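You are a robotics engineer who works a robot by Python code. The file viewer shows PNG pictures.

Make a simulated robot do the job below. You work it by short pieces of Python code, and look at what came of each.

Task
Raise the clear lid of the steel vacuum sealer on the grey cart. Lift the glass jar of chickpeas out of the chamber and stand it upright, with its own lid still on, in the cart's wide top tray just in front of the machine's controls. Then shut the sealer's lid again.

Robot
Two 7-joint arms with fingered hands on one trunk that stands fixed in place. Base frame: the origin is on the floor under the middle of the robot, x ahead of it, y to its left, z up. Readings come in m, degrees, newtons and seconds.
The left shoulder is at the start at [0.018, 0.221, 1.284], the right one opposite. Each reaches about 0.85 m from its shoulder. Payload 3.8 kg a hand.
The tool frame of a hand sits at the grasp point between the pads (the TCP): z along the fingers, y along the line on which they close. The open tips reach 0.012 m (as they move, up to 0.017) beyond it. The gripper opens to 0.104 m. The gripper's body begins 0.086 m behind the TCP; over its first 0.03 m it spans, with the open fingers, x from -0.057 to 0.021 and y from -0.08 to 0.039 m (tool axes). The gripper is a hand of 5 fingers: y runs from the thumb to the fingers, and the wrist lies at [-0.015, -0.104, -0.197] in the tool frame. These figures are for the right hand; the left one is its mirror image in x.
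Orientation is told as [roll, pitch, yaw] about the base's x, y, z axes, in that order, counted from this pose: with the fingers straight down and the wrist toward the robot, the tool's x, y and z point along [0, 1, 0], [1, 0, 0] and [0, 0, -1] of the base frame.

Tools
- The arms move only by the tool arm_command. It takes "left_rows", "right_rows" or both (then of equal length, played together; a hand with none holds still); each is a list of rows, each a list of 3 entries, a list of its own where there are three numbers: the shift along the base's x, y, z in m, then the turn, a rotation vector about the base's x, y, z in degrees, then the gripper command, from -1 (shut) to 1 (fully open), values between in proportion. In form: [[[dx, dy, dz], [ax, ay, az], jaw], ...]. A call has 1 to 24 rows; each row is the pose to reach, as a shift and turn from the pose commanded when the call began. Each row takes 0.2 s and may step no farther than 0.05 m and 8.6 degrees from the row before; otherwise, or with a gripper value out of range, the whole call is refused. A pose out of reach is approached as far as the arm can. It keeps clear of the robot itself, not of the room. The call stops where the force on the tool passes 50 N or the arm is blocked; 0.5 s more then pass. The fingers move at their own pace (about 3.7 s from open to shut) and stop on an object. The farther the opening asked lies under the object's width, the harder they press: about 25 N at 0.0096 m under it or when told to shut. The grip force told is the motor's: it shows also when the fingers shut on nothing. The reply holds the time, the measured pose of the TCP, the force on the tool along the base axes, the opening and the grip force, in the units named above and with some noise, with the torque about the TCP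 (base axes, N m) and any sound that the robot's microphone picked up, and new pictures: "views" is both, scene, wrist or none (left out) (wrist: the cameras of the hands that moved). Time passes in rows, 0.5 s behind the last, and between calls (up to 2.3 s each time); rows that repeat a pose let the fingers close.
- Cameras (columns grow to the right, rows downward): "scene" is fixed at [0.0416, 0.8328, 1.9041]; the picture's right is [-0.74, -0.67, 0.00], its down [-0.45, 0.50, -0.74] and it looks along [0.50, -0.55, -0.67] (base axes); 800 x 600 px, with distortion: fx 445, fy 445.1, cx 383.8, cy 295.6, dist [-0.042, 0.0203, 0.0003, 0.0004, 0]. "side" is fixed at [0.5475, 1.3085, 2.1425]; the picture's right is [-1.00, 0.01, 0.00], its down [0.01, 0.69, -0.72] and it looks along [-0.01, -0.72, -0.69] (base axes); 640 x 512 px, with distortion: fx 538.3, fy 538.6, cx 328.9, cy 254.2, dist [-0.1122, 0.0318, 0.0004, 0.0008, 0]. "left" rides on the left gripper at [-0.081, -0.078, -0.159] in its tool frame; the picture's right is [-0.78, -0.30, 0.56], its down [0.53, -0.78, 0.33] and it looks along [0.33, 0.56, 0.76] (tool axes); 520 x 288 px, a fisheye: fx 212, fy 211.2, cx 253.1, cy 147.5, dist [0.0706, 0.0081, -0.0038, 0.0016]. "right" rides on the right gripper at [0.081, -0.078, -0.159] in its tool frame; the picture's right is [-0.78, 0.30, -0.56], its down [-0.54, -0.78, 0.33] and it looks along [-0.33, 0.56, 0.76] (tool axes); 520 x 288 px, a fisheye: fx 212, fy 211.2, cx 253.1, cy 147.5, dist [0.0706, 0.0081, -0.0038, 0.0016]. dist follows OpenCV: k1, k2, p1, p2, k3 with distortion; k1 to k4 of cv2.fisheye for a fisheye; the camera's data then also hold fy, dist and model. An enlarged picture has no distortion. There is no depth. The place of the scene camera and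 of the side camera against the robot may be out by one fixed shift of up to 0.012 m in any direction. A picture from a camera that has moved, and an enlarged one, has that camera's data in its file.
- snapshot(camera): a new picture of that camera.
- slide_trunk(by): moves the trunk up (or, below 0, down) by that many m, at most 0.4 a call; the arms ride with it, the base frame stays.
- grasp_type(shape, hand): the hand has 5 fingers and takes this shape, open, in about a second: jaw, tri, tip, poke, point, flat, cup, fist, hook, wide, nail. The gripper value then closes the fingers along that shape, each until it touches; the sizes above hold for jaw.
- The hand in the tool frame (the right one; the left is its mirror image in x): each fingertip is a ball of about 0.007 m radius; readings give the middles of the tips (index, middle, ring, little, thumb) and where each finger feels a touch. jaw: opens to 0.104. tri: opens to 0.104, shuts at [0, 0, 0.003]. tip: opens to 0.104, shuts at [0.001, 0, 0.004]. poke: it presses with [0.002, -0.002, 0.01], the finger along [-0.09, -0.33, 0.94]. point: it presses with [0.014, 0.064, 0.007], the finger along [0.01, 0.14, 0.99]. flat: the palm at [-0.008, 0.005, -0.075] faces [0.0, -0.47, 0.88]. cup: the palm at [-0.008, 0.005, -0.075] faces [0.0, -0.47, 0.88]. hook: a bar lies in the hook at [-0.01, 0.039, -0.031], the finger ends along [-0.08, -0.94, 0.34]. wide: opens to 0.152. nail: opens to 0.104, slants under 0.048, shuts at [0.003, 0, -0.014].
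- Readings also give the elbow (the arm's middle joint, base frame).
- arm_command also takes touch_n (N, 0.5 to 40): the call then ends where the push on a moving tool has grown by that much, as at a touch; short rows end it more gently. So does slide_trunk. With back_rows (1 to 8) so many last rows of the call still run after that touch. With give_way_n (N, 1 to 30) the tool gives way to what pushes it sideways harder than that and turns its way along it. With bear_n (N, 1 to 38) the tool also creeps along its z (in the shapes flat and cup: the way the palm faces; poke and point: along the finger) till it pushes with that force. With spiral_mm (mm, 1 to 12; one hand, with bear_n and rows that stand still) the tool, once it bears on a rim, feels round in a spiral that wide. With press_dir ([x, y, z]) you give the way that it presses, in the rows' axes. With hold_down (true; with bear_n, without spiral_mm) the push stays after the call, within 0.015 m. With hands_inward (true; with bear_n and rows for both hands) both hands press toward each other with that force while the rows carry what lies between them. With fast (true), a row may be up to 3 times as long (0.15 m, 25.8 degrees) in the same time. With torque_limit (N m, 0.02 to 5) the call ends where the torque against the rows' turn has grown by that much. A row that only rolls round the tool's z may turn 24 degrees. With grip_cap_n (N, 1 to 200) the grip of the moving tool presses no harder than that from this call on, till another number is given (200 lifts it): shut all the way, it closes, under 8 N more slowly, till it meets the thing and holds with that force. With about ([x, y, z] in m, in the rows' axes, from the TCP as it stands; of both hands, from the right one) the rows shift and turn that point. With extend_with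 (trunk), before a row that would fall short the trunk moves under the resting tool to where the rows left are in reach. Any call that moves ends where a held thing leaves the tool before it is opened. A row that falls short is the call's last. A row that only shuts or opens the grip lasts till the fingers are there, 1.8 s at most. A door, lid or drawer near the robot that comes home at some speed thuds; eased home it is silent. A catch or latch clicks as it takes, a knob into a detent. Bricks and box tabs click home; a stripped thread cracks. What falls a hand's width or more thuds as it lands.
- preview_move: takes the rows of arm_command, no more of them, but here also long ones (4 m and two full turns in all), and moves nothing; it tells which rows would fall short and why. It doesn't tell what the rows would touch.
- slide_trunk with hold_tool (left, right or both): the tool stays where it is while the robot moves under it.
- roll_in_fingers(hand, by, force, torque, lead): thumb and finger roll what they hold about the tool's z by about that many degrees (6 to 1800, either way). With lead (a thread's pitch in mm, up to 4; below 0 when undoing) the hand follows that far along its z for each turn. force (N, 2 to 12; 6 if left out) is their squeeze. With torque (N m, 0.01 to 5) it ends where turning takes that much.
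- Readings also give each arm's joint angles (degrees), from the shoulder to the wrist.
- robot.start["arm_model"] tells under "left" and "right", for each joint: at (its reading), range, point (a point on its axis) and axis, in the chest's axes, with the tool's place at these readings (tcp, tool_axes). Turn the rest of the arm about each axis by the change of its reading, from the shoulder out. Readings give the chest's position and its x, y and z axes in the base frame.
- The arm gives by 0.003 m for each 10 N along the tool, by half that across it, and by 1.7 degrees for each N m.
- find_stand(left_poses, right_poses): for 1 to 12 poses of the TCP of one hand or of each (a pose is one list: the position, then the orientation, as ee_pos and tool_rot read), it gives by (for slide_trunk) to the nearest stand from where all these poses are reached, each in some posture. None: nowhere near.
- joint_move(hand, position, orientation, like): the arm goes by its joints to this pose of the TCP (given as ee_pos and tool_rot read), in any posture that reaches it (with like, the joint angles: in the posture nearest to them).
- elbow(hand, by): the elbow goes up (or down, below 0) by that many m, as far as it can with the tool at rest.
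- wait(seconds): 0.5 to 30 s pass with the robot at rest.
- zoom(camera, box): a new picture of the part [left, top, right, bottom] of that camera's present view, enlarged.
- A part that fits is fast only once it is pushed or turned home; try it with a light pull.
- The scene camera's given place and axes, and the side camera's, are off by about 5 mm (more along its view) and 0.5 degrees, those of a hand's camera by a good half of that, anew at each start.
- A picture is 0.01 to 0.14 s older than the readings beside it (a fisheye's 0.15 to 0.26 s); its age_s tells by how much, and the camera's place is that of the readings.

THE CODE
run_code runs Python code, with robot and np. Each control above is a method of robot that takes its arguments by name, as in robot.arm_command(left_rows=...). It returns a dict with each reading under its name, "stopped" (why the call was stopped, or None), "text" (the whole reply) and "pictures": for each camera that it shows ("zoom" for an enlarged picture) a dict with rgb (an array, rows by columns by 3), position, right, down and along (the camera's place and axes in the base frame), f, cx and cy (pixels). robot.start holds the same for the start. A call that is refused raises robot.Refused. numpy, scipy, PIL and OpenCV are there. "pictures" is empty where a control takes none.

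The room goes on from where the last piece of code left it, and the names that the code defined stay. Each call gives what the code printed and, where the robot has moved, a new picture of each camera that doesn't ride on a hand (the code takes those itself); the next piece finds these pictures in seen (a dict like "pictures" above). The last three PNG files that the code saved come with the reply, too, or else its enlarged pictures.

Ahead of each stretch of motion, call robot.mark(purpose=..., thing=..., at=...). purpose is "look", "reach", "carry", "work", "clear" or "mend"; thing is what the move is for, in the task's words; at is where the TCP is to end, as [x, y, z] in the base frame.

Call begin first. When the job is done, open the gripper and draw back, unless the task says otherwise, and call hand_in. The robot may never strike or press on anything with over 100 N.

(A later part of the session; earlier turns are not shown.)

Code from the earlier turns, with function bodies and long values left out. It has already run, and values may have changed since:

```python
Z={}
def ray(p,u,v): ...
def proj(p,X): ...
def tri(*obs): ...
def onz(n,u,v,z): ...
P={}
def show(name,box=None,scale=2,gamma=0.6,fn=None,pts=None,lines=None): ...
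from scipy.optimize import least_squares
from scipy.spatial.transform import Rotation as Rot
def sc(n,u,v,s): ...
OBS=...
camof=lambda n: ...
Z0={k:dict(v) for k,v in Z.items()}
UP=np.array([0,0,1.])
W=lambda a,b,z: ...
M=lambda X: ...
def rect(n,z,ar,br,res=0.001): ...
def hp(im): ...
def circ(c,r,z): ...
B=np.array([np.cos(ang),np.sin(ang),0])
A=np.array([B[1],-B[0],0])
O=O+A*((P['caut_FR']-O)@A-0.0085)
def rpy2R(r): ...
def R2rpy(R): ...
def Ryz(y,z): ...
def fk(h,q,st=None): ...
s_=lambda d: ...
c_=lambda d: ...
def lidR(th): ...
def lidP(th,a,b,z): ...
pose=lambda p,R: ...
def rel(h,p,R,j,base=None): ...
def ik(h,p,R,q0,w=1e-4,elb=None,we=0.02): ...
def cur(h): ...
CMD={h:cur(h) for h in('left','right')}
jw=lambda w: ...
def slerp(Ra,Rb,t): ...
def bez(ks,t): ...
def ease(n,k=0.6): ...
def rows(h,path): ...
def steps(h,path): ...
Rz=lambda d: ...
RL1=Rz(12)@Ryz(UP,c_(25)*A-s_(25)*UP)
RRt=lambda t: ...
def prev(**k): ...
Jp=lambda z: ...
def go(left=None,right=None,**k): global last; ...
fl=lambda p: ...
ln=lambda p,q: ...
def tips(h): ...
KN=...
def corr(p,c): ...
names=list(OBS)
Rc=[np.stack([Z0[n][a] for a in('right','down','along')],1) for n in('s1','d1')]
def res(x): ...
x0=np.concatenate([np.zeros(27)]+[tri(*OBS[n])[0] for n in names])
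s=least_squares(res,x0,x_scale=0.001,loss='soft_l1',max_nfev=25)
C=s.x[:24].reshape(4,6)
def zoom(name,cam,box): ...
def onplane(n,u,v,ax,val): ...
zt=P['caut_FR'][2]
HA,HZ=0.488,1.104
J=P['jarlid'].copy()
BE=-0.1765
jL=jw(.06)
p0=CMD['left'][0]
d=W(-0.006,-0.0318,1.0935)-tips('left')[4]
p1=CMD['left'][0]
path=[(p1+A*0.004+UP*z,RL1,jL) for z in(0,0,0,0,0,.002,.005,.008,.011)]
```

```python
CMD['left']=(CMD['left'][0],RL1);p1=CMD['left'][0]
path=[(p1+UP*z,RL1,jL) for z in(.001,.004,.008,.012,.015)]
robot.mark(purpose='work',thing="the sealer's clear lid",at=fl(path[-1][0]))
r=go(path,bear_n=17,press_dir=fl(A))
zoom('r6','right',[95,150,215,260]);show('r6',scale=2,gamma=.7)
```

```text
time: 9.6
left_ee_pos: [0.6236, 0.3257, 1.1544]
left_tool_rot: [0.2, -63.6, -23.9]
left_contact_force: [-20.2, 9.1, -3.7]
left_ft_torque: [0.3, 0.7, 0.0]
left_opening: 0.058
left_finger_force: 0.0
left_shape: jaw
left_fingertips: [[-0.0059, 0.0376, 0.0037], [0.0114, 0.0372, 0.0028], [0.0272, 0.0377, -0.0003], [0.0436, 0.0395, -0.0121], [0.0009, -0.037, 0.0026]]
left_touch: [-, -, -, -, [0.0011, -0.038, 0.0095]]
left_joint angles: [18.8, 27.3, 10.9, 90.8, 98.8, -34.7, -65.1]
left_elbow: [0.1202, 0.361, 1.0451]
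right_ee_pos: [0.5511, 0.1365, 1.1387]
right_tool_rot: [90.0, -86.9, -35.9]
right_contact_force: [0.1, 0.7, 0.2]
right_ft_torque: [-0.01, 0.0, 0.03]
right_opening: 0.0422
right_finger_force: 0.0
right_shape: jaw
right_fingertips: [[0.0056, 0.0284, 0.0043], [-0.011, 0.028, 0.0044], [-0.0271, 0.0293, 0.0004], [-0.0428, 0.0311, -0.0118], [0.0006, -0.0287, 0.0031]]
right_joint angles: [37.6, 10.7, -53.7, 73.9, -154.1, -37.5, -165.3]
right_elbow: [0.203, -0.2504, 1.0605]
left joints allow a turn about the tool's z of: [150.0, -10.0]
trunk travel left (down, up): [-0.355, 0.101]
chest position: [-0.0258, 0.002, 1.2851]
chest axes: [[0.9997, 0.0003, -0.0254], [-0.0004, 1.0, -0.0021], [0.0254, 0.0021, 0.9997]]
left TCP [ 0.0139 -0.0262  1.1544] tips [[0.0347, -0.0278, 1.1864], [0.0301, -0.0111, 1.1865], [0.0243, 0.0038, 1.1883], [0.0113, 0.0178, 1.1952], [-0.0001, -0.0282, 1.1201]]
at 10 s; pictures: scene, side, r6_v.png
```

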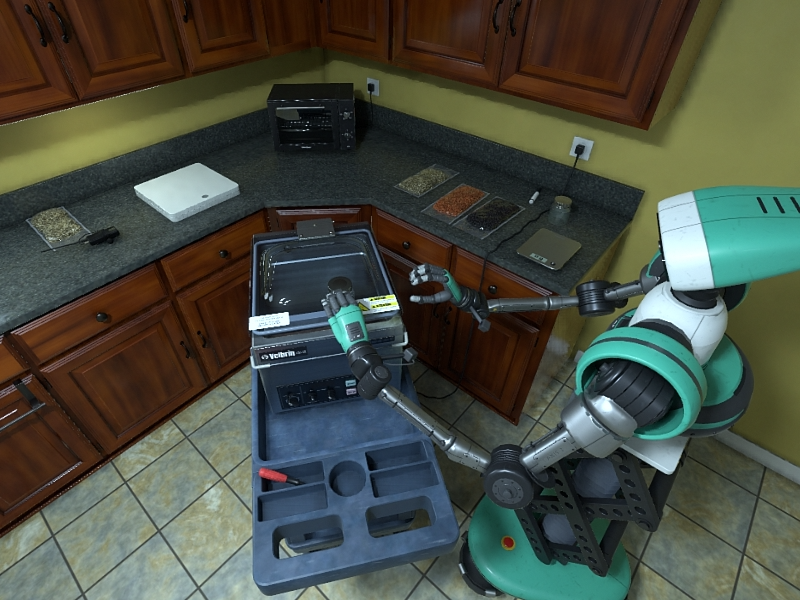

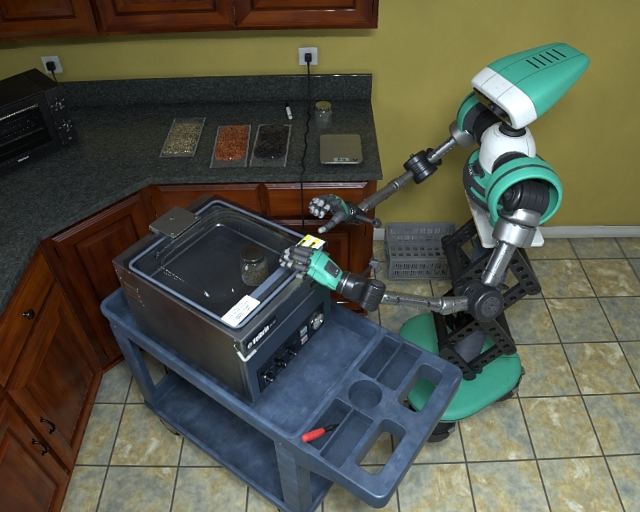

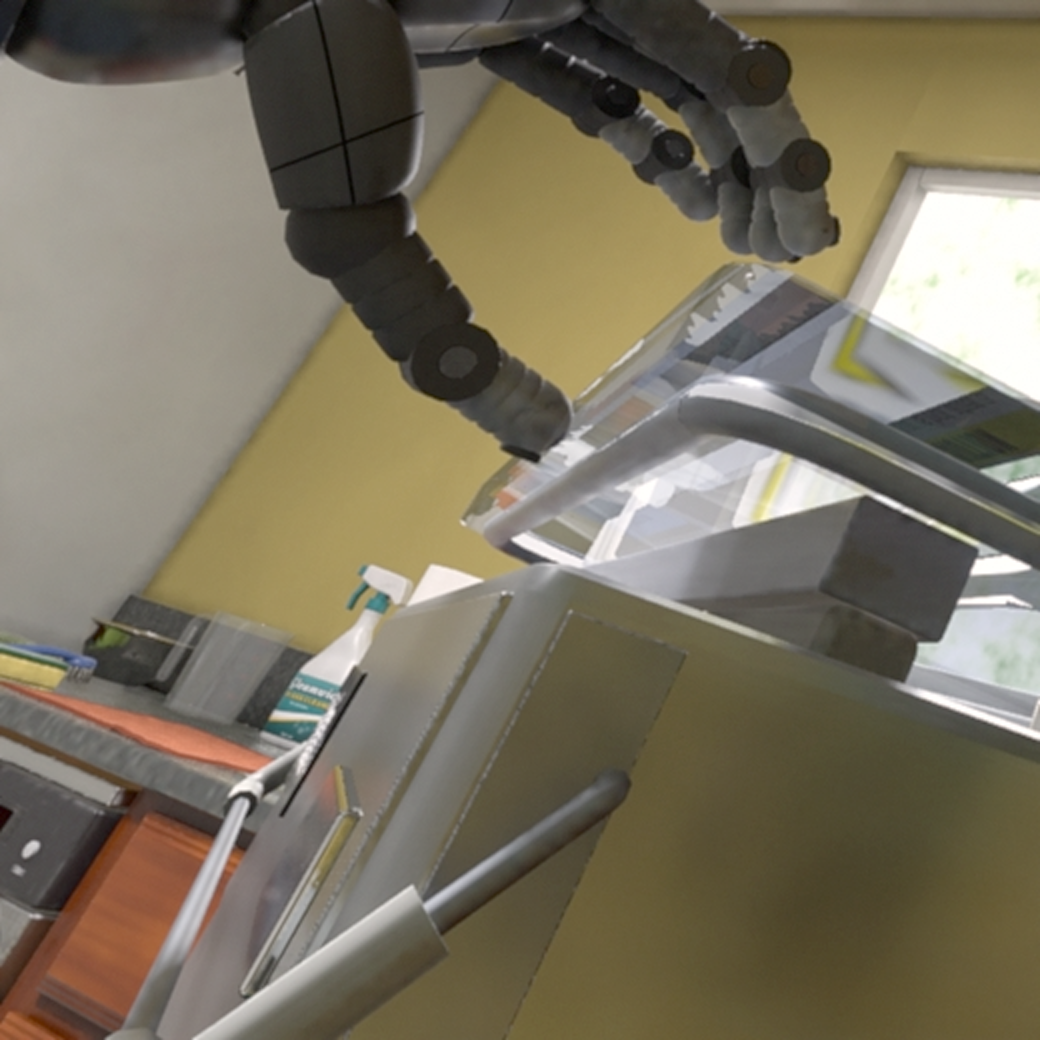

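```python
for bb in(-.16,-.15,-.14,-.13):
    print(bb,[M(onplane(*sc('r6',*q,2),B,bb))[[0,2]] for q in[(865,497),(975,548),(938,641),(822,582)]])
CMD['left']=(CMD['left'][0],RL1);p1=CMD['left'][0]
path=[(p1+UP*z+A*z*.05,RL1,jL) for z in(.003,.009,.016,.022,.026)]
robot.mark(purpose='work',thing="the sealer's clear lid",at=fl(path[-1][0]))
r=go(path,bear_n=16,press_dir=fl(A))
th=np.degrees(np.arcsin((tips('left')[4][2]-1.0945)/.488));print(th)
def lidlines(t): return [np.linspace(lidP(t,*p),lidP(t,*q),20) for z in(1.1045,1.087) for p,q in(((.005,BE,z),(.005,.2,z)),((.005,BE,z),(.44,BE,z)))]
lab=lambda t:[lidP(t,*M(P[k])) for k in names[:10]]
zoom('r7','right',[120,130,290,270]);show('r7',scale=2,gamma=.7,lines=lidlines(th),pts=tips('right'))
zoom('s10','scene',[330,245,450,345]);show('s10',scale=1.3,gamma=.7,pts=lab(th))
```

```text
-0.16 [array([0.0409, 1.1073]), array([0.0608, 1.1064]), array([0.0605, 1.092 ]), array([0.0399, 1.094 ])]
-0.15 [array([0.0436, 1.1091]), array([0.0644, 1.1082]), array([0.0641, 1.093 ]), array([0.0426, 1.0951])]
-0.14 [array([0.0463, 1.1108]), array([0.068 , 1.1099]), array([0.0677, 1.0941]), array([0.0452, 1.0963])]
-0.13 [array([0.0489, 1.1126]), array([0.0716, 1.1116]), array([0.0713, 1.0951]), array([0.0479, 1.0974])]
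time: 11.1
left_ee_pos: [0.6219, 0.3268, 1.1845]
left_tool_rot: [0.3, -64.2, -23.9]
left_contact_force: [-15.8, 8.6, 1.0]
left_ft_torque: [0.2, 0.48, 0.0]
left_opening: 0.0531
left_finger_force: 0.1
left_shape: jaw
left_fingertips: [[-0.0059, 0.0376, 0.0037], [0.0114, 0.0372, 0.0028], [0.0272, 0.0377, -0.0003], [0.0436, 0.0395, -0.0121], [-0.0013, -0.0285, 0.0035]]
left_touch: [-, -, -, -, [0.0003, -0.0279, 0.0077]]
left_joint angles: [20.2, 29.7, 10.3, 92.9, 96.5, -33.8, -59.3]
left_elbow: [0.1263, 0.3695, 1.0547]
right_ee_pos: [0.5513, 0.1363, 1.1388]
right_tool_rot: [90.4, -86.9, -36.3]
right_contact_force: [-0.9, -0.1, 0.1]
right_ft_torque: [0.0, 0.0, 0.01]
right_opening: 0.0422
right_finger_force: 0.1
right_shape: jaw
right_fingertips: [[0.0056, 0.0284, 0.0043], [-0.011, 0.028, 0.0044], [-0.0271, 0.0293, 0.0004], [-0.0428, 0.0311, -0.0118], [0.0006, -0.0287, 0.0031]]
right_joint angles: [37.7, 10.6, -53.8, 73.8, -154.1, -37.5, -165.3]
right_elbow: [0.203, -0.2504, 1.0605]
left joints allow a turn about the tool's z of: [150.0, -10.0]
trunk travel left (down, up): [-0.355, 0.101]
chest position: [-0.0256, 0.0015, 1.2851]
chest axes: [[0.9997, 0.0001, -0.0255], [-0.0001, 1.0, -0.0017], [0.0255, 0.0017, 0.9997]]
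left TCP [ 0.0119 -0.0263  1.1845] tips [[0.0324, -0.0279, 1.2167], [0.0277, -0.0112, 1.2168], [0.0219, 0.0036, 1.2186], [0.0088, 0.0176, 1.2254], [0.0031, -0.0294, 1.1573]]
7.395549939794866
at 11 s; pictures: scene, side, r7_v.png, s10_v.png
```

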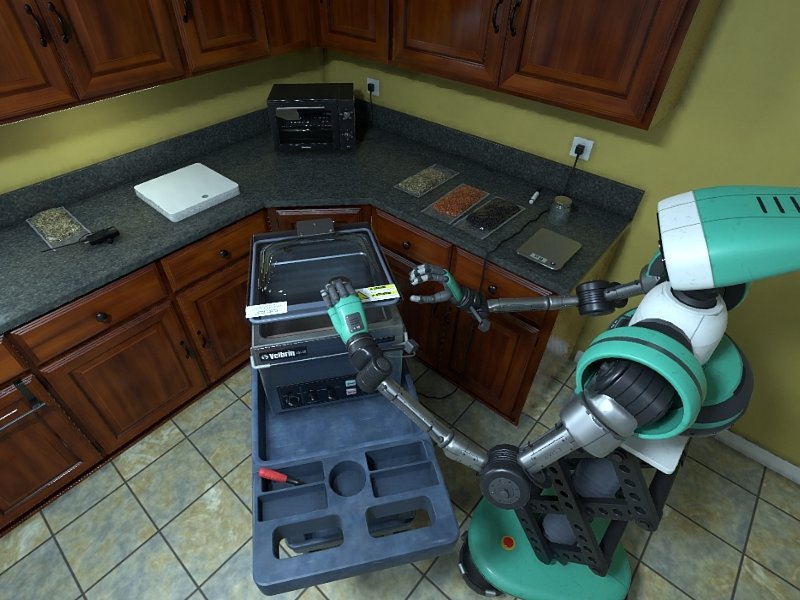

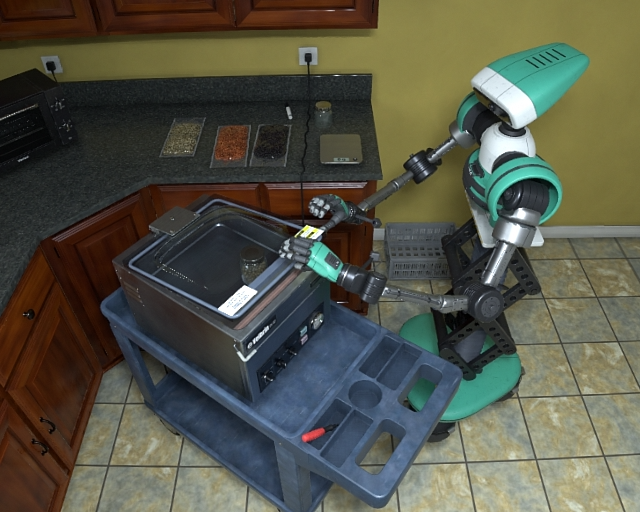

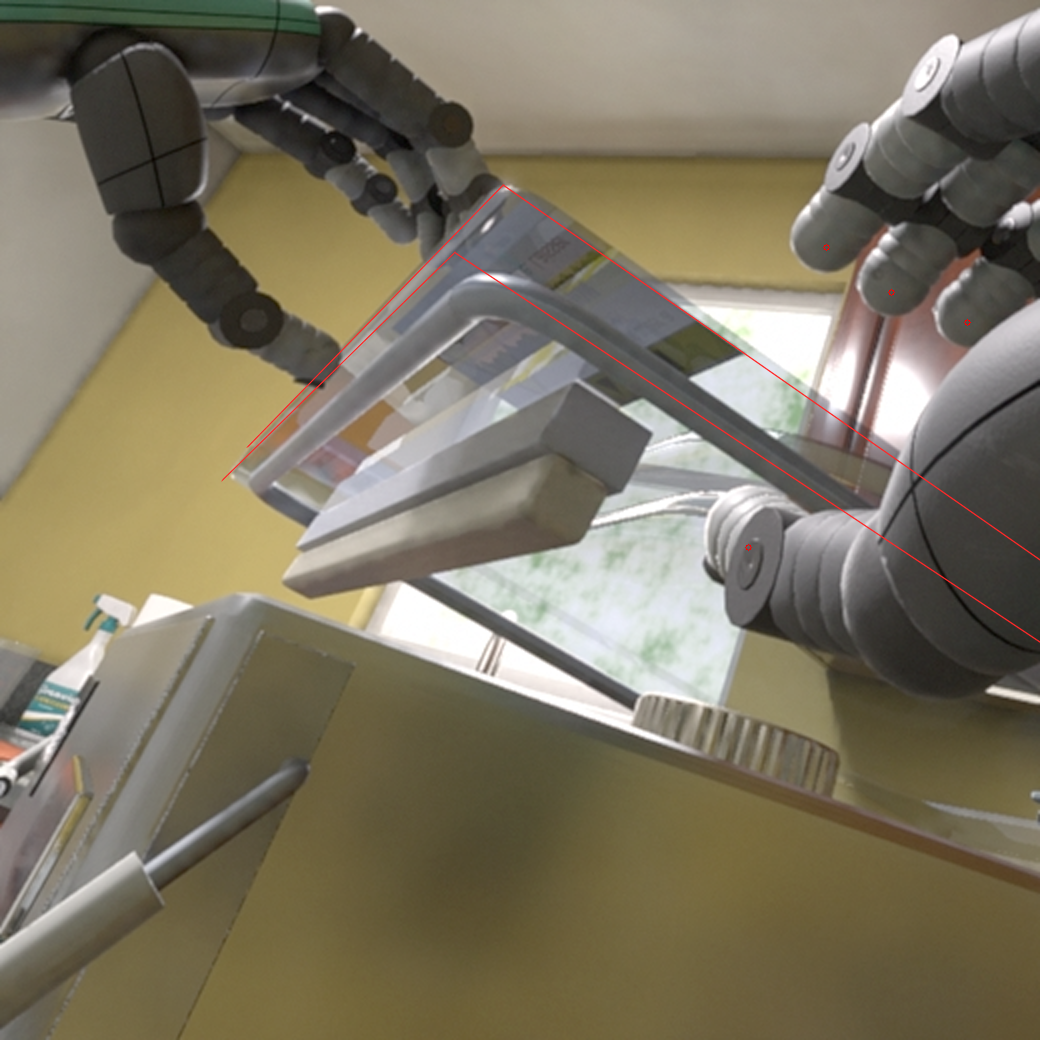

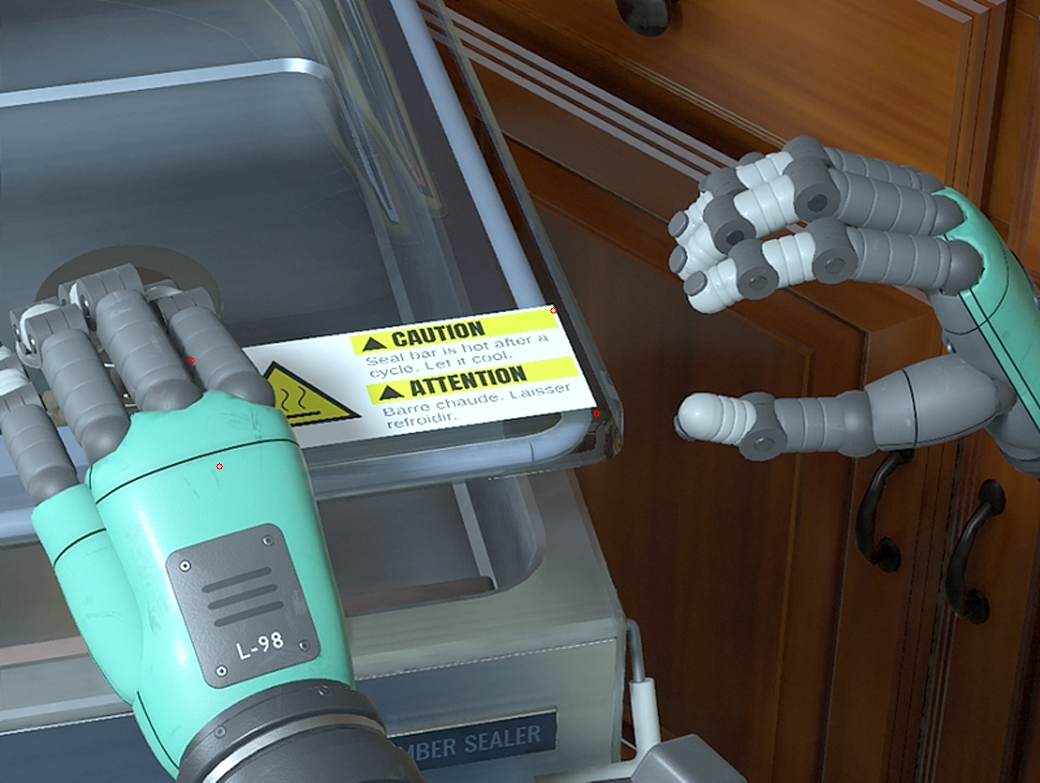

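```python
AR=0.095;BR_=-0.165;ZR=1.0935
RP=lambda t,b=BR_:lidP(t,AR,b,ZR)
th=7.5
ks=[CMD['right'],(RP(th,-0.215),RRt(th)),(RP(th,-0.20),RRt(th)),(RP(th),RRt(th))]
path=[bez(ks,t)+(jw(w),) for t,w in zip(ease(7,.4),(.042,.042,.042,.042,.04,.034,.027))]
robot.mark(purpose='reach',thing="the sealer's clear lid",at=fl(path[-1][0]))
r=go(right=path)
zoom('l8','left',[340,40,500,200]);show('l8',scale=2,gamma=.7)
```

```text
time: 13.2
left_ee_pos: [0.6251, 0.3252, 1.1838]
left_tool_rot: [0.3, -64.1, -24.2]
left_contact_force: [-11.8, 7.6, 1.1]
left_ft_torque: [0.24, 0.45, -0.02]
left_opening: 0.0581
left_finger_force: 0.0
left_shape: jaw
left_fingertips: [[-0.0059, 0.0376, 0.0037], [0.0114, 0.0372, 0.0028], [0.0272, 0.0377, -0.0003], [0.0436, 0.0395, -0.0121], [-0.0006, -0.0359, 0.0028]]
left_touch: [-, -, -, -, [-0.001, -0.0351, 0.0079]]
left_joint angles: [20.4, 29.5, 10.2, 92.7, 96.6, -33.8, -59.6]
left_elbow: [0.127, 0.37, 1.0519]
right_ee_pos: [0.6058, 0.166, 1.1453]
right_tool_rot: [86.7, -85.5, -32.6]
right_contact_force: [-0.6, 0.4, -2.1]
right_ft_torque: [-0.01, 0.0, 0.02]
right_opening: 0.0326
right_finger_force: 8.4
right_shape: jaw
right_fingertips: [[0.0061, 0.0202, 0.003], [-0.0106, 0.0238, 0.004], [-0.0265, 0.0204, 0.0002], [-0.0433, 0.0223, -0.0116], [-0.0008, -0.022, 0.0022]]
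right_touch: [-, -, -, -, [-0.0001, -0.0161, 0.0023]]
right_joint angles: [50.2, 2.1, -60.8, 53.3, -146.8, -44.1, -163.1]
right_elbow: [0.2492, -0.2075, 1.1009]
right joints allow a turn about the tool's z of: [40.0, -40.0]
trunk travel left (down, up): [-0.355, 0.101]
chest position: [-0.0238, 0.0007, 1.2844]
chest axes: [[0.9996, 0.0003, -0.0265], [-0.0003, 1.0, -0.0018], [0.0265, 0.0018, 0.9996]]
right TCP [ 0.093  -0.166   1.1453] tips [[0.0885, -0.163, 1.1659], [0.1054, -0.162, 1.1682], [0.121, -0.1658, 1.1636], [0.1379, -0.1776, 1.1642], [0.0921, -0.1639, 1.1233]]
at 13 s; pictures: scene, side, l8_v.png
```

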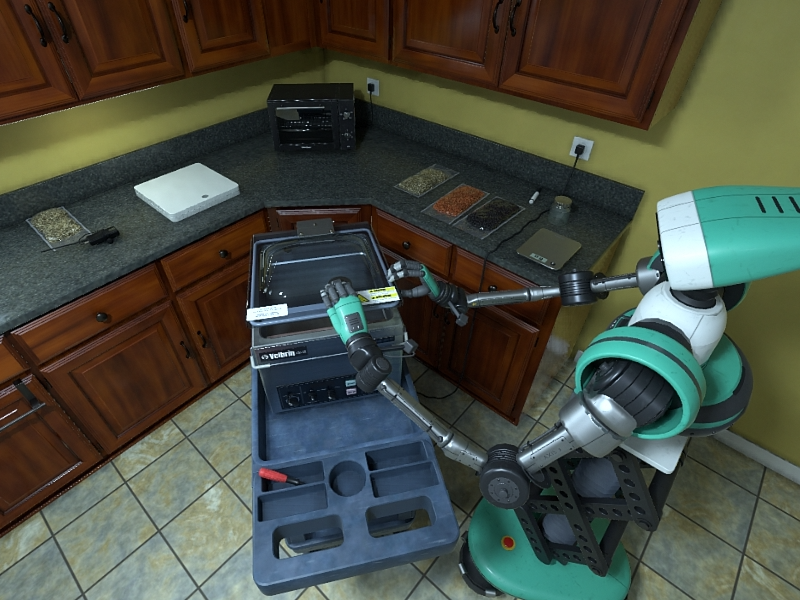

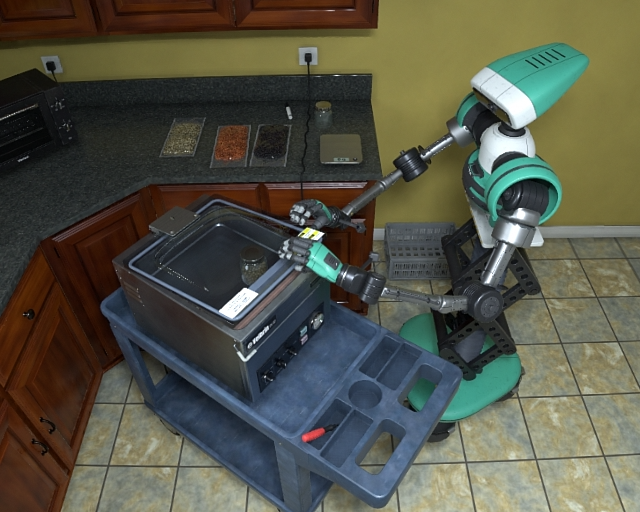

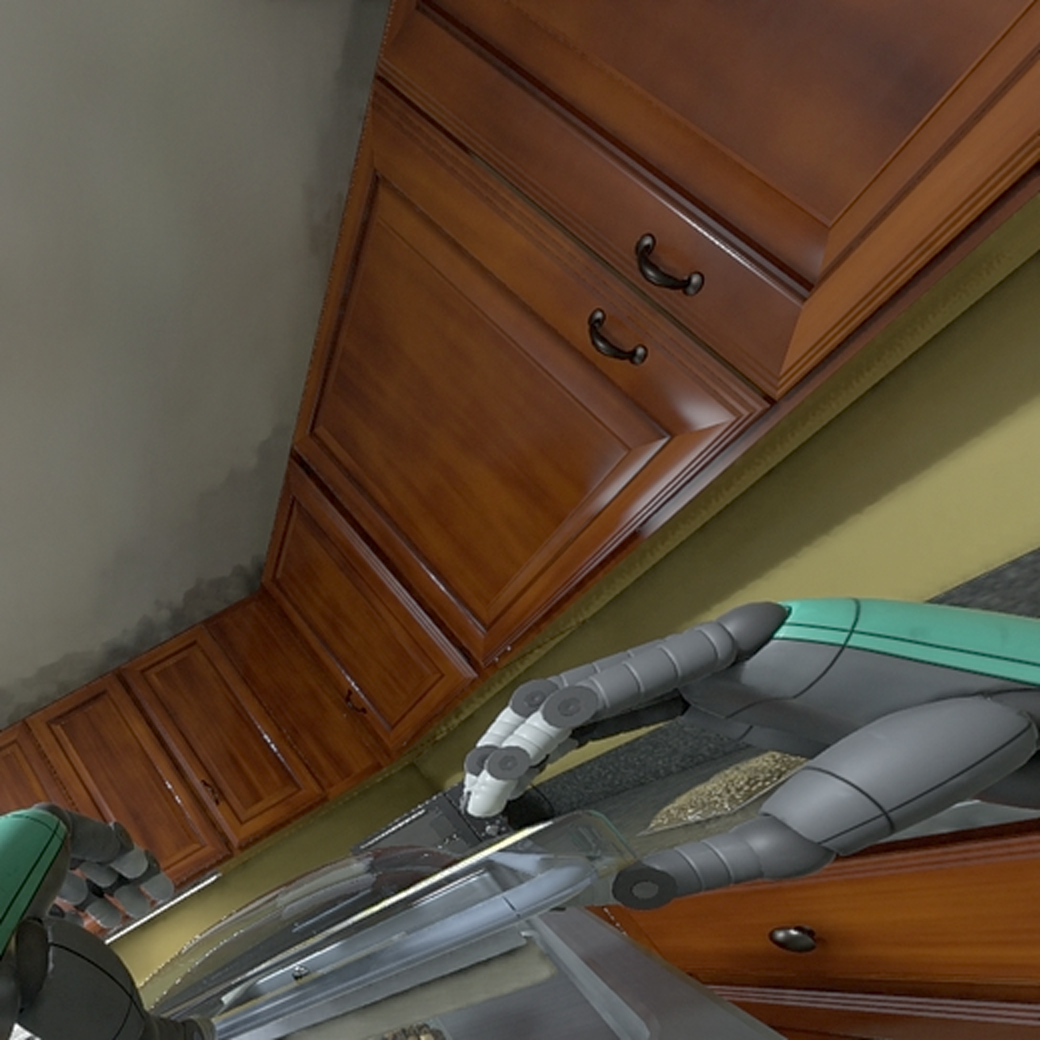

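```python
RJ=Rz(-15)@Ryz(B,s_(30)*A-c_(30)*UP)
CMD['left']=(cur('left')[0],RL1)
pW=W(-0.065,-0.03,1.185);RW=slerp(RL1,RJ,.3)
jR=jw(.027)
lp=[bez([CMD['left'],(CMD['left'][0]-.04*A,RL1),(pW,RW)],t)+(jL+(0.7-jL)*max(0,t-.2)/.8,) for t in ease(6)]
rp=[(RP(7.5),RRt(7.5),jR)]*3+[(RP(t),RRt(t),jR) for t in 7.5+32.5*ease(13)]
lp+=[lp[-1]]*(len(rp)-len(lp))
print(steps('left',lp),steps('right',rp));prev(left=lp,right=rp)
robot.mark(purpose='work',thing="the sealer's clear lid",at=fl(rp[-1][0]))
r=go(lp,rp)
zoom('s11','scene',[300,130,460,260]);show('s11',scale=1.3,gamma=.7,pts=lab(40),lines=lidlines(40))
```

```text
(np.float64(0.020117241506326593), np.float64(7.4567957774868106)) (np.float64(0.027340966631161492), np.float64(2.590537668092871))
['every row is in reach']
time: 17.6
left_ee_pos: [0.562, 0.3648, 1.1832]
left_tool_rot: [-23.4, -48.2, 7.5]
left_contact_force: [1.2, 0.5, 0.1]
left_ft_torque: [0.01, 0.0, 0.0]
left_opening: 0.0894
left_finger_force: 0.1
left_shape: jaw
left_fingertips: [[-0.0062, 0.0511, 0.0041], [0.0104, 0.0509, 0.0036], [0.0269, 0.0522, -0.0005], [0.0429, 0.0519, -0.0161], [0.0007, -0.0529, 0.0026]]
left_joint angles: [5.5, 39.4, 18.2, 111.9, 61.0, -35.7, 0.4]
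left_elbow: [0.0628, 0.4107, 1.0653]
right_ee_pos: [0.6772, 0.1144, 1.3497]
right_tool_rot: [90.7, -64.1, -36.7]
right_contact_force: [2.1, -1.7, 2.0]
right_ft_torque: [0.05, 0.06, 0.01]
right_opening: 0.0261
right_finger_force: 0.1
right_shape: jaw
right_fingertips: [[0.0061, 0.0215, 0.0033], [-0.0113, 0.0215, 0.0039], [-0.0273, 0.0209, -0.0008], [-0.0433, 0.0223, -0.0116], [0.0005, -0.0219, 0.0022]]
right_touch: [[0.0073, 0.0161, 0.0036], -, -, -, -]
right_joint angles: [59.9, 1.0, -40.2, 65.6, -130.6, -11.7, -162.7]
right_elbow: [0.2819, -0.2094, 1.1481]
left joints allow a turn about the tool's z of: [180.0, -250.0]
right joints allow a turn about the tool's z of: [10.0, -70.0]
trunk travel left (down, up): [-0.355, 0.101]
chest position: [-0.0198, -0.0023, 1.2852]
chest axes: [[0.9996, 0.0, -0.0289], [0.0, 1.0, 0.0004], [0.0289, -0.0004, 0.9996]]
left TCP [-0.059  -0.0306  1.1832] tips [[-0.0285, -0.0118, 1.2204], [-0.0358, 0.0024, 1.2162], [-0.0452, 0.0167, 1.2153], [-0.064, 0.0276, 1.2204], [-0.0829, -0.0537, 1.142]]
right TCP [ 0.1811 -0.1661  1.3497] tips [[0.185, -0.1629, 1.3717], [0.2006, -0.1623, 1.3641], [0.2148, -0.167, 1.3566], [0.2297, -0.1778, 1.3508], [0.1711, -0.1637, 1.3302]]
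at 18 s; pictures: scene, side, s11_v.png
```

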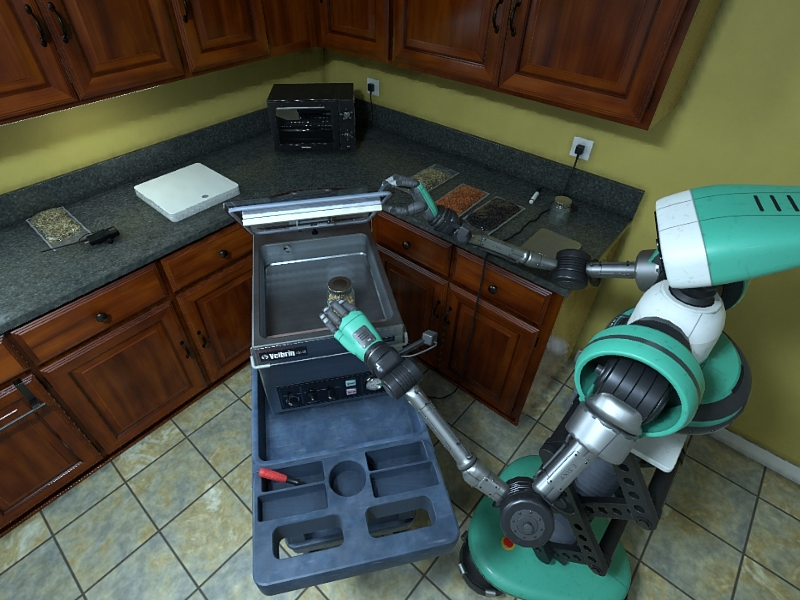

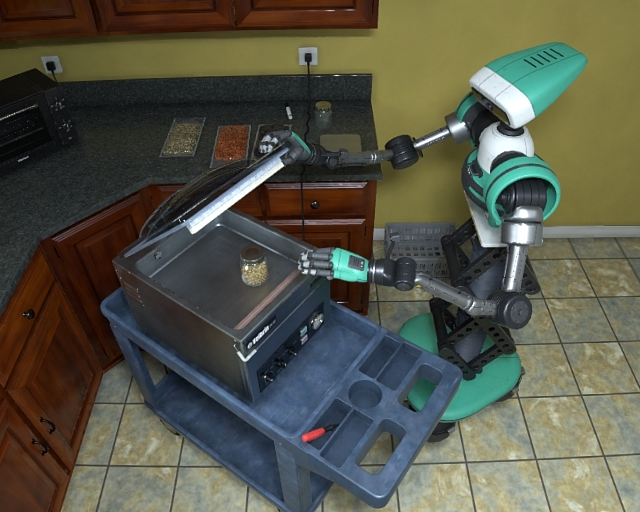

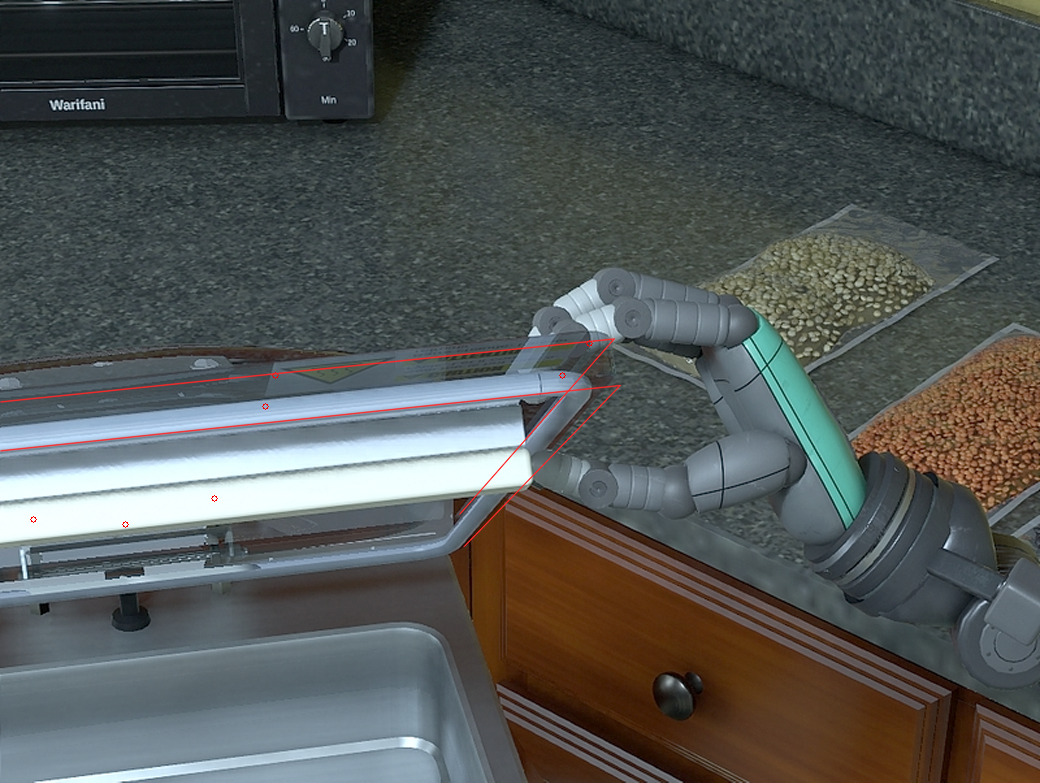

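```python
rp=[(RP(t,BR_+0.002*(t-40)/22),RRt(t),jR) for t in np.linspace(40,62,9)[1:]]
prev(right=rp)
robot.mark(purpose='work',thing="the sealer's clear lid",at=fl(rp[-1][0]))
r=go(right=rp,touch_n=6)
def ang_of(p):
    m=M(p);return np.degrees(np.arctan2(m[2]-HZ,HA-m[0])-np.arctan2(ZR-HZ,HA-AR))
TH=ang_of(cur('right')[0]);print(TH)
zoom('s11','scene',[300,110,460,240]);show('s11',scale=1.3,gamma=.7,lines=lidlines(TH))
Jl=[circ(J,.0333,1.1036),circ(J,.0333,1.0855),circ(J,.0392,1.067),circ(J,.0392,1.012)]
zoom('d11','side',[215,225,300,305]);show('d11',scale=1.5,gamma=.7,lines=Jl)
```

```text
['every row is in reach']
time: 24.1
left_ee_pos: [0.5621, 0.3649, 1.1832]
left_tool_rot: [-23.6, -48.1, 7.5]
left_contact_force: [-0.9, 0.7, -0.2]
left_ft_torque: [-0.01, 0.01, 0.02]
left_opening: 0.0894
left_finger_force: 0.1
left_shape: jaw
left_fingertips: [[-0.0062, 0.0511, 0.0041], [0.0104, 0.0509, 0.0036], [0.0269, 0.0522, -0.0005], [0.0429, 0.0519, -0.0161], [0.0007, -0.0529, 0.0026]]
left_joint angles: [5.5, 39.4, 18.2, 111.9, 61.0, -35.7, 0.4]
left_elbow: [0.0628, 0.4107, 1.0653]
right_ee_pos: [0.7697, 0.049, 1.4463]
right_tool_rot: [90.2, -49.8, -36.0]
right_contact_force: [0.9, -2.8, 0.9]
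right_ft_torque: [0.06, 0.05, -0.01]
right_opening: 0.0258
right_finger_force: 0.0
right_shape: jaw
right_fingertips: [[0.0062, 0.0201, 0.0043], [-0.0113, 0.0215, 0.0039], [-0.0273, 0.0209, -0.0008], [-0.0433, 0.0223, -0.0116], [0.0005, -0.0219, 0.0022]]
right_touch: [[0.0077, 0.0153, 0.004], -, -, -, -]
right_joint angles: [89.3, 1.0, -57.9, 32.6, -122.7, -12.9, -129.2]
right_elbow: [0.3131, -0.204, 1.2901]
right joints allow a turn about the tool's z of: [0.0, -10.0]
trunk travel left (down, up): [-0.355, 0.101]
chest position: [-0.0197, -0.0022, 1.2852]
chest axes: [[0.9996, -0.0001, -0.0289], [0.0001, 1.0, 0.0003], [0.0289, -0.0003, 0.9996]]
right TCP [ 0.2944 -0.1649  1.4463] tips [[0.3026, -0.1606, 1.4657], [0.3169, -0.161, 1.4554], [0.3287, -0.1657, 1.4446], [0.3418, -0.1765, 1.4354], [0.2798, -0.1627, 1.4299]]
62.032408035624606
at 24 s; pictures: scene, side, s11_v.png, d11_v.png
```

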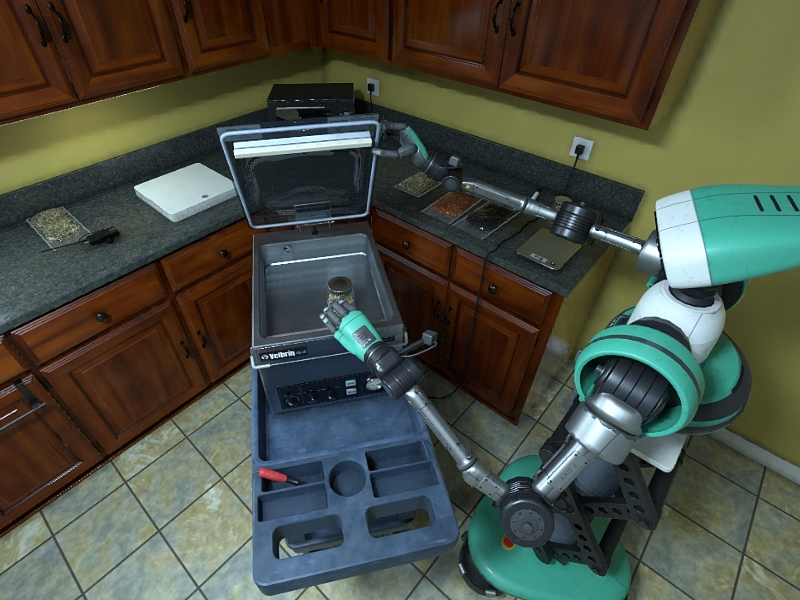

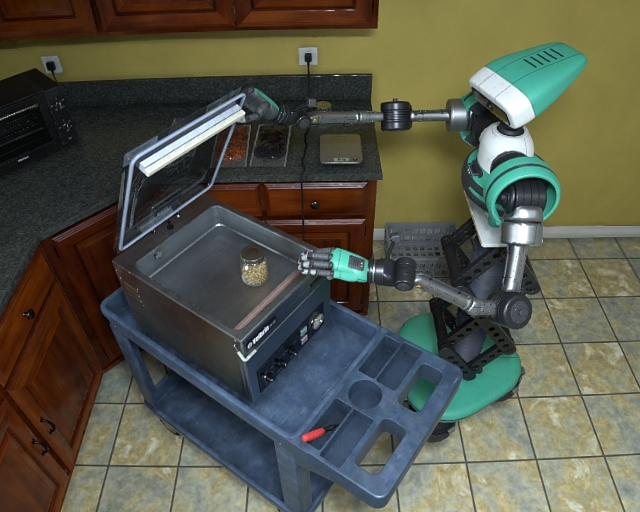

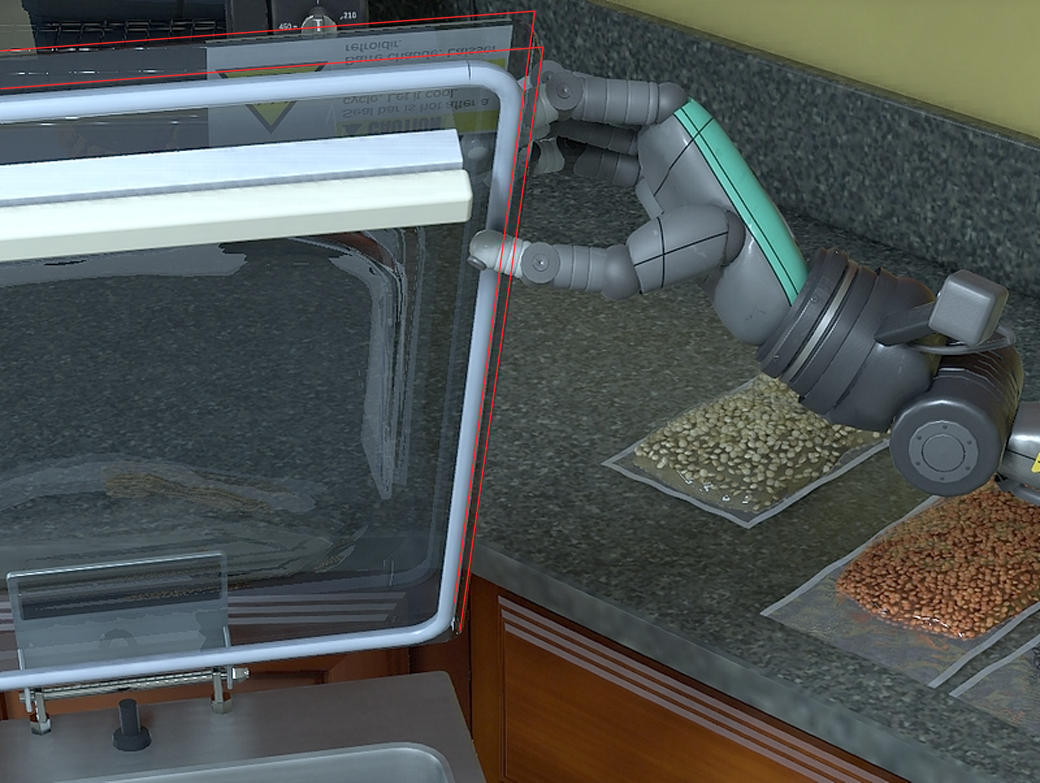

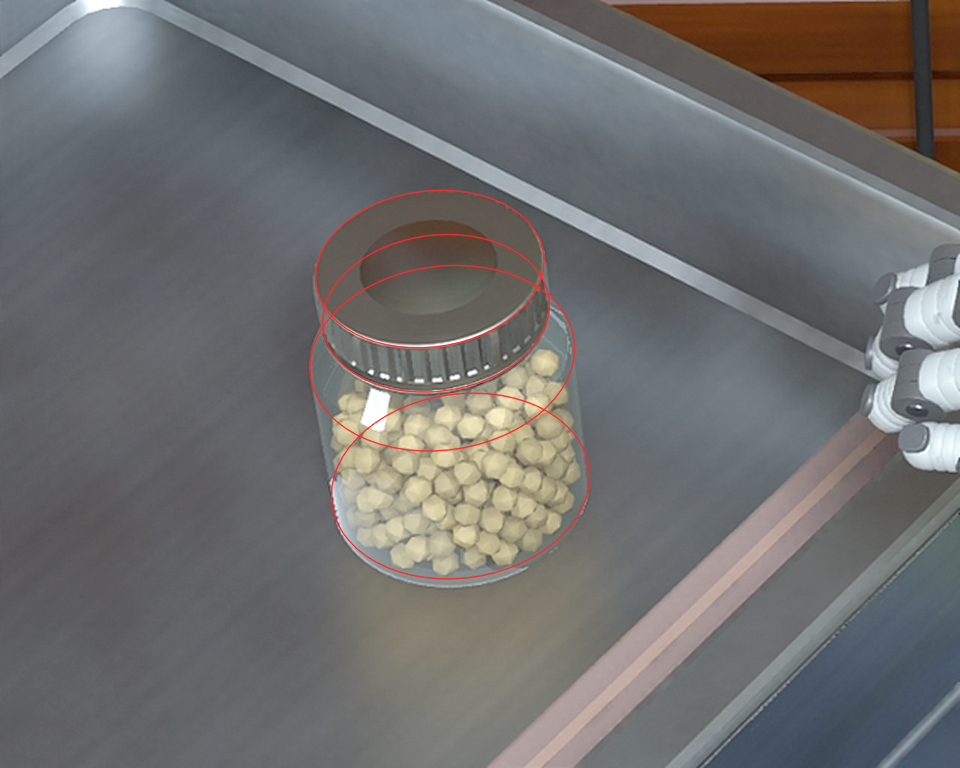

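```python
print('floor',[(round(float(z),3),round(float((hp(rect('s8',z,(-.13,-.03),(-.13,.13)))*hp(rect('d7',z,(-.13,-.03),(-.13,.13)))).mean()),2)) for z in np.arange(.772,.79,.002)])
for q in [(300,496),(600,442),(860,392),(92,400),(850,230)]: print(M(onz(*sc('s8',*q,1.3),0.843)))
print('seal bar',M(onplane(*sc('d11',700,610,1.5),A,0.057)), 'rim inner',M(onz(*sc('d11',800,655,1.5),1.082)),M(onz(*sc('d11',750,145,1.5),1.082)))
e1=c_(30)*RJ[:,0]-s_(30)*RJ[:,2];print(e1)
pG=np.array([J[0],J[1],1.050])-0.004*e1
ks=[CMD['left'],(W(0.03,-0.035,1.20),slerp(RW,RJ,.7)),(pG+0.025*e1+0.15*UP,RJ),(pG+0.015*e1+.07*UP,RJ),(pG,RJ)]
lp=[bez(ks,t)+(1,) for t in ease(16,.5)]
print(steps('left',lp));prev(left=lp)
HP=np.array([[-.006,.059,.003,.007],[.011,.059,.004,.007],[.028,.06,0,.007],[.043,.057,-.019,.007],[0,-.06,.002,.008],[0,-.055,-.04,.011],[0,-.04,-.08,.015],[.045,.025,-.075,.013],[.045,-.03,-.11,.015],[.015,-.06,-.14,.04],[.015,-.104,-.197,.045],[-.081,-.078,-.17,.03]])
for p,R,j in lp:
    X=p+HP[:,:3]@R.T;m=np.array([M(x) for x in X])
    rr=np.linalg.norm(X[:,:2]-J[:2],axis=1)
    dj=np.minimum(np.hypot(np.maximum(rr-.0392,0),np.maximum(X[:,2]-1.078,0)),np.hypot(np.maximum(rr-.0335,0),np.maximum(X[:,2]-1.104,0)))-HP[:,3]
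    dr=np.hypot(np.maximum(np.abs(m[:,0]-.036)-.036,0),np.maximum(m[:,2]-1.082,0))-HP[:,3]
    print(M(p),round(dj.min(),3),dj.argmin(),round(dr.min(),3))
```

```text
floor [(0.772, 0.36), (0.774, 0.52), (0.776, 0.69), (0.778, 0.86), (0.78, 0.88), (0.782, 0.82), (0.784, 0.73), (0.786, 0.62), (0.788, 0.52), (0.79, 0.41)]
[-0.1646  0.1288  0.843 ]
[-0.1672 -0.0285  0.843 ]
[-0.1677 -0.1707  0.843 ]
[-0.0859  0.2338  0.843 ]
[-0.0667 -0.192   0.843 ]
seal bar [ 0.057  -0.0149  1.0477] rim inner [0.0022 0.0056 1.082 ] [ 0.1437 -0.1508  1.082 ]
[-0.6314  0.7755  0.    ]
(np.float64(0.02959690752004403), np.float64(7.179829431123895))
['every row is in reach']
[-0.0527 -0.0306  1.1868] 0.196 0 0.093
[-0.0383 -0.0312  1.1886] 0.185 0 0.086
[-0.0204 -0.0318  1.1903] 0.171 0 0.079
[ 0.0019 -0.0323  1.1915] 0.154 0 0.075
[ 0.0283 -0.0328  1.1912] 0.135 0 0.077
[ 0.0571 -0.0332  1.1882] 0.115 0 0.08
[ 0.0859 -0.0336  1.1812] 0.094 1 0.078
[ 0.1118 -0.0339  1.1697] 0.071 1 0.074
[ 0.1327 -0.0344  1.1539] 0.05 1 0.07
[ 0.148  -0.035   1.1353] 0.032 1 0.061
[ 0.1582 -0.0357  1.1159] 0.021 0 0.057
[ 0.1649 -0.0365  1.0978] 0.017 1 0.051
[ 0.1691 -0.0372  1.0822] 0.013 4 0.039
[ 0.172  -0.0378  1.0694] 0.013 4 0.031
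[ 0.1742 -0.0384  1.059 ] 0.013 4 0.027
[ 0.176  -0.0388  1.05  ] 0.008 5 0.025
at 24 s; pictures: scene, side
```

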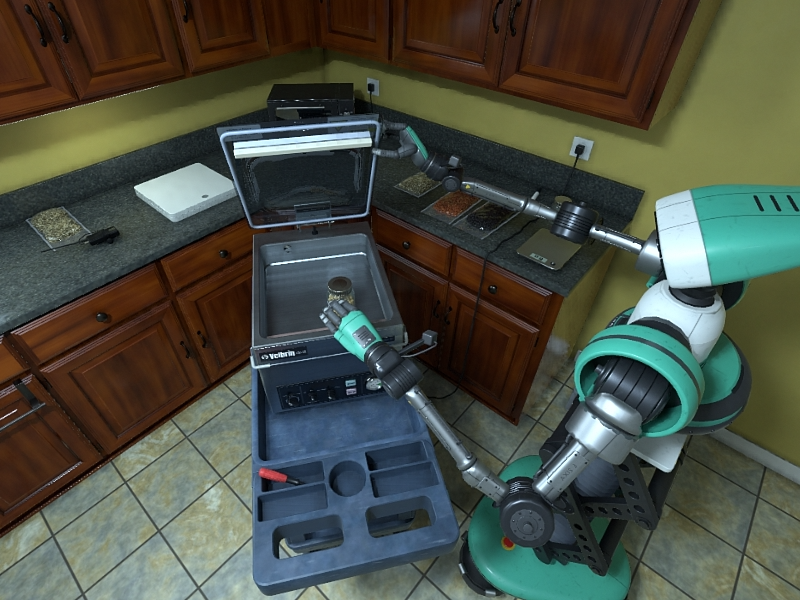

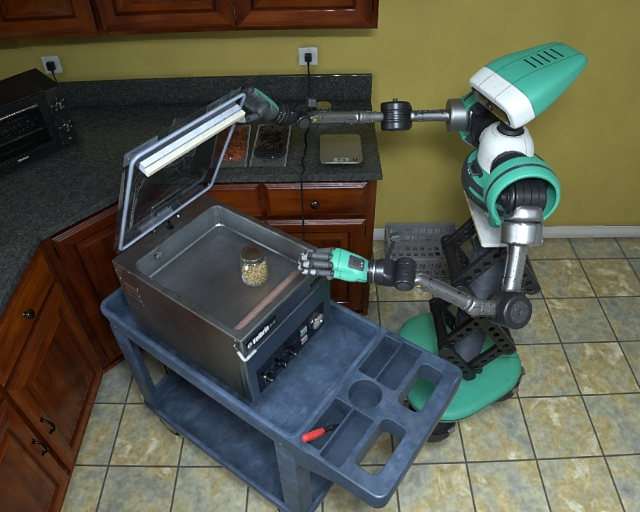

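```python
robot.mark(purpose='reach',thing="the glass jar of chickpeas",at=fl(pG))
r=go(lp)
zoom('l9','left',[170,90,360,280]);show('l9',scale=1.7,gamma=.7,lines=Jl,pts=tips('left'))
zoom('d11','side',[210,200,320,305]);show('d11',scale=1.5,gamma=.7,lines=Jl,pts=tips('left'))
zoom('s12','scene',[305,250,395,330]);show('s12',scale=1.2,gamma=.7,lines=Jl,pts=tips('left'))
```

```text
time: 27.7
left_ee_pos: [0.7514, 0.2165, 1.0498]
left_tool_rot: [-30.3, -0.1, 39.0]
left_contact_force: [0.7, 1.9, 3.4]
left_ft_torque: [-0.05, 0.07, -0.01]
left_opening: 0.0971
left_finger_force: 0.1
left_shape: jaw
left_fingertips: [[-0.0059, 0.058, 0.0031], [0.0108, 0.0592, 0.0032], [0.0273, 0.0603, -0.0003], [0.0429, 0.0579, -0.0188], [-0.0002, -0.0601, 0.0018]]
left_touch: [[-0.0113, 0.0292, -0.0586], -, -, -, [-0.0077, -0.032, -0.0575]]
left_joint angles: [59.1, 11.4, -19.0, 51.3, 12.2, -60.0, 58.3]
left_elbow: [0.2752, 0.2682, 1.1562]
right_ee_pos: [0.7693, 0.0492, 1.4465]
right_tool_rot: [90.2, -49.8, -36.0]
right_contact_force: [2.6, -2.0, 1.1]
right_ft_torque: [0.04, 0.02, 0.0]
right_opening: 0.0258
right_finger_force: 0.0
right_shape: jaw
right_fingertips: [[0.0059, 0.0204, 0.0042], [-0.0113, 0.0215, 0.0039], [-0.0273, 0.0209, -0.0008], [-0.0433, 0.0223, -0.0116], [0.0005, -0.0219, 0.0022]]
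right_touch: [[0.0086, 0.0165, 0.0042], -, -, -, -]
right_joint angles: [89.3, 1.0, -57.7, 32.7, -122.7, -12.7, -129.4]
right_elbow: [0.3131, -0.204, 1.2901]
left joints allow a turn about the tool's z of: [60.0, -30.0]
trunk travel left (down, up): [-0.355, 0.101]
chest position: [-0.0201, -0.0021, 1.2849]
chest axes: [[0.9996, 0.0003, -0.0287], [-0.0002, 1.0, 0.0002], [0.0287, -0.0002, 0.9996]]
left TCP [ 0.1814 -0.0398  1.0498] tips [[0.203, 0.0144, 1.0502], [0.1895, 0.0193, 1.0417], [0.1743, 0.0246, 1.0364], [0.1516, 0.0282, 1.0445], [0.1668, -0.0981, 1.0482]]
at 29 s; pictures: scene, side, l9_v.png, d11_v.png, s12_v.png
```

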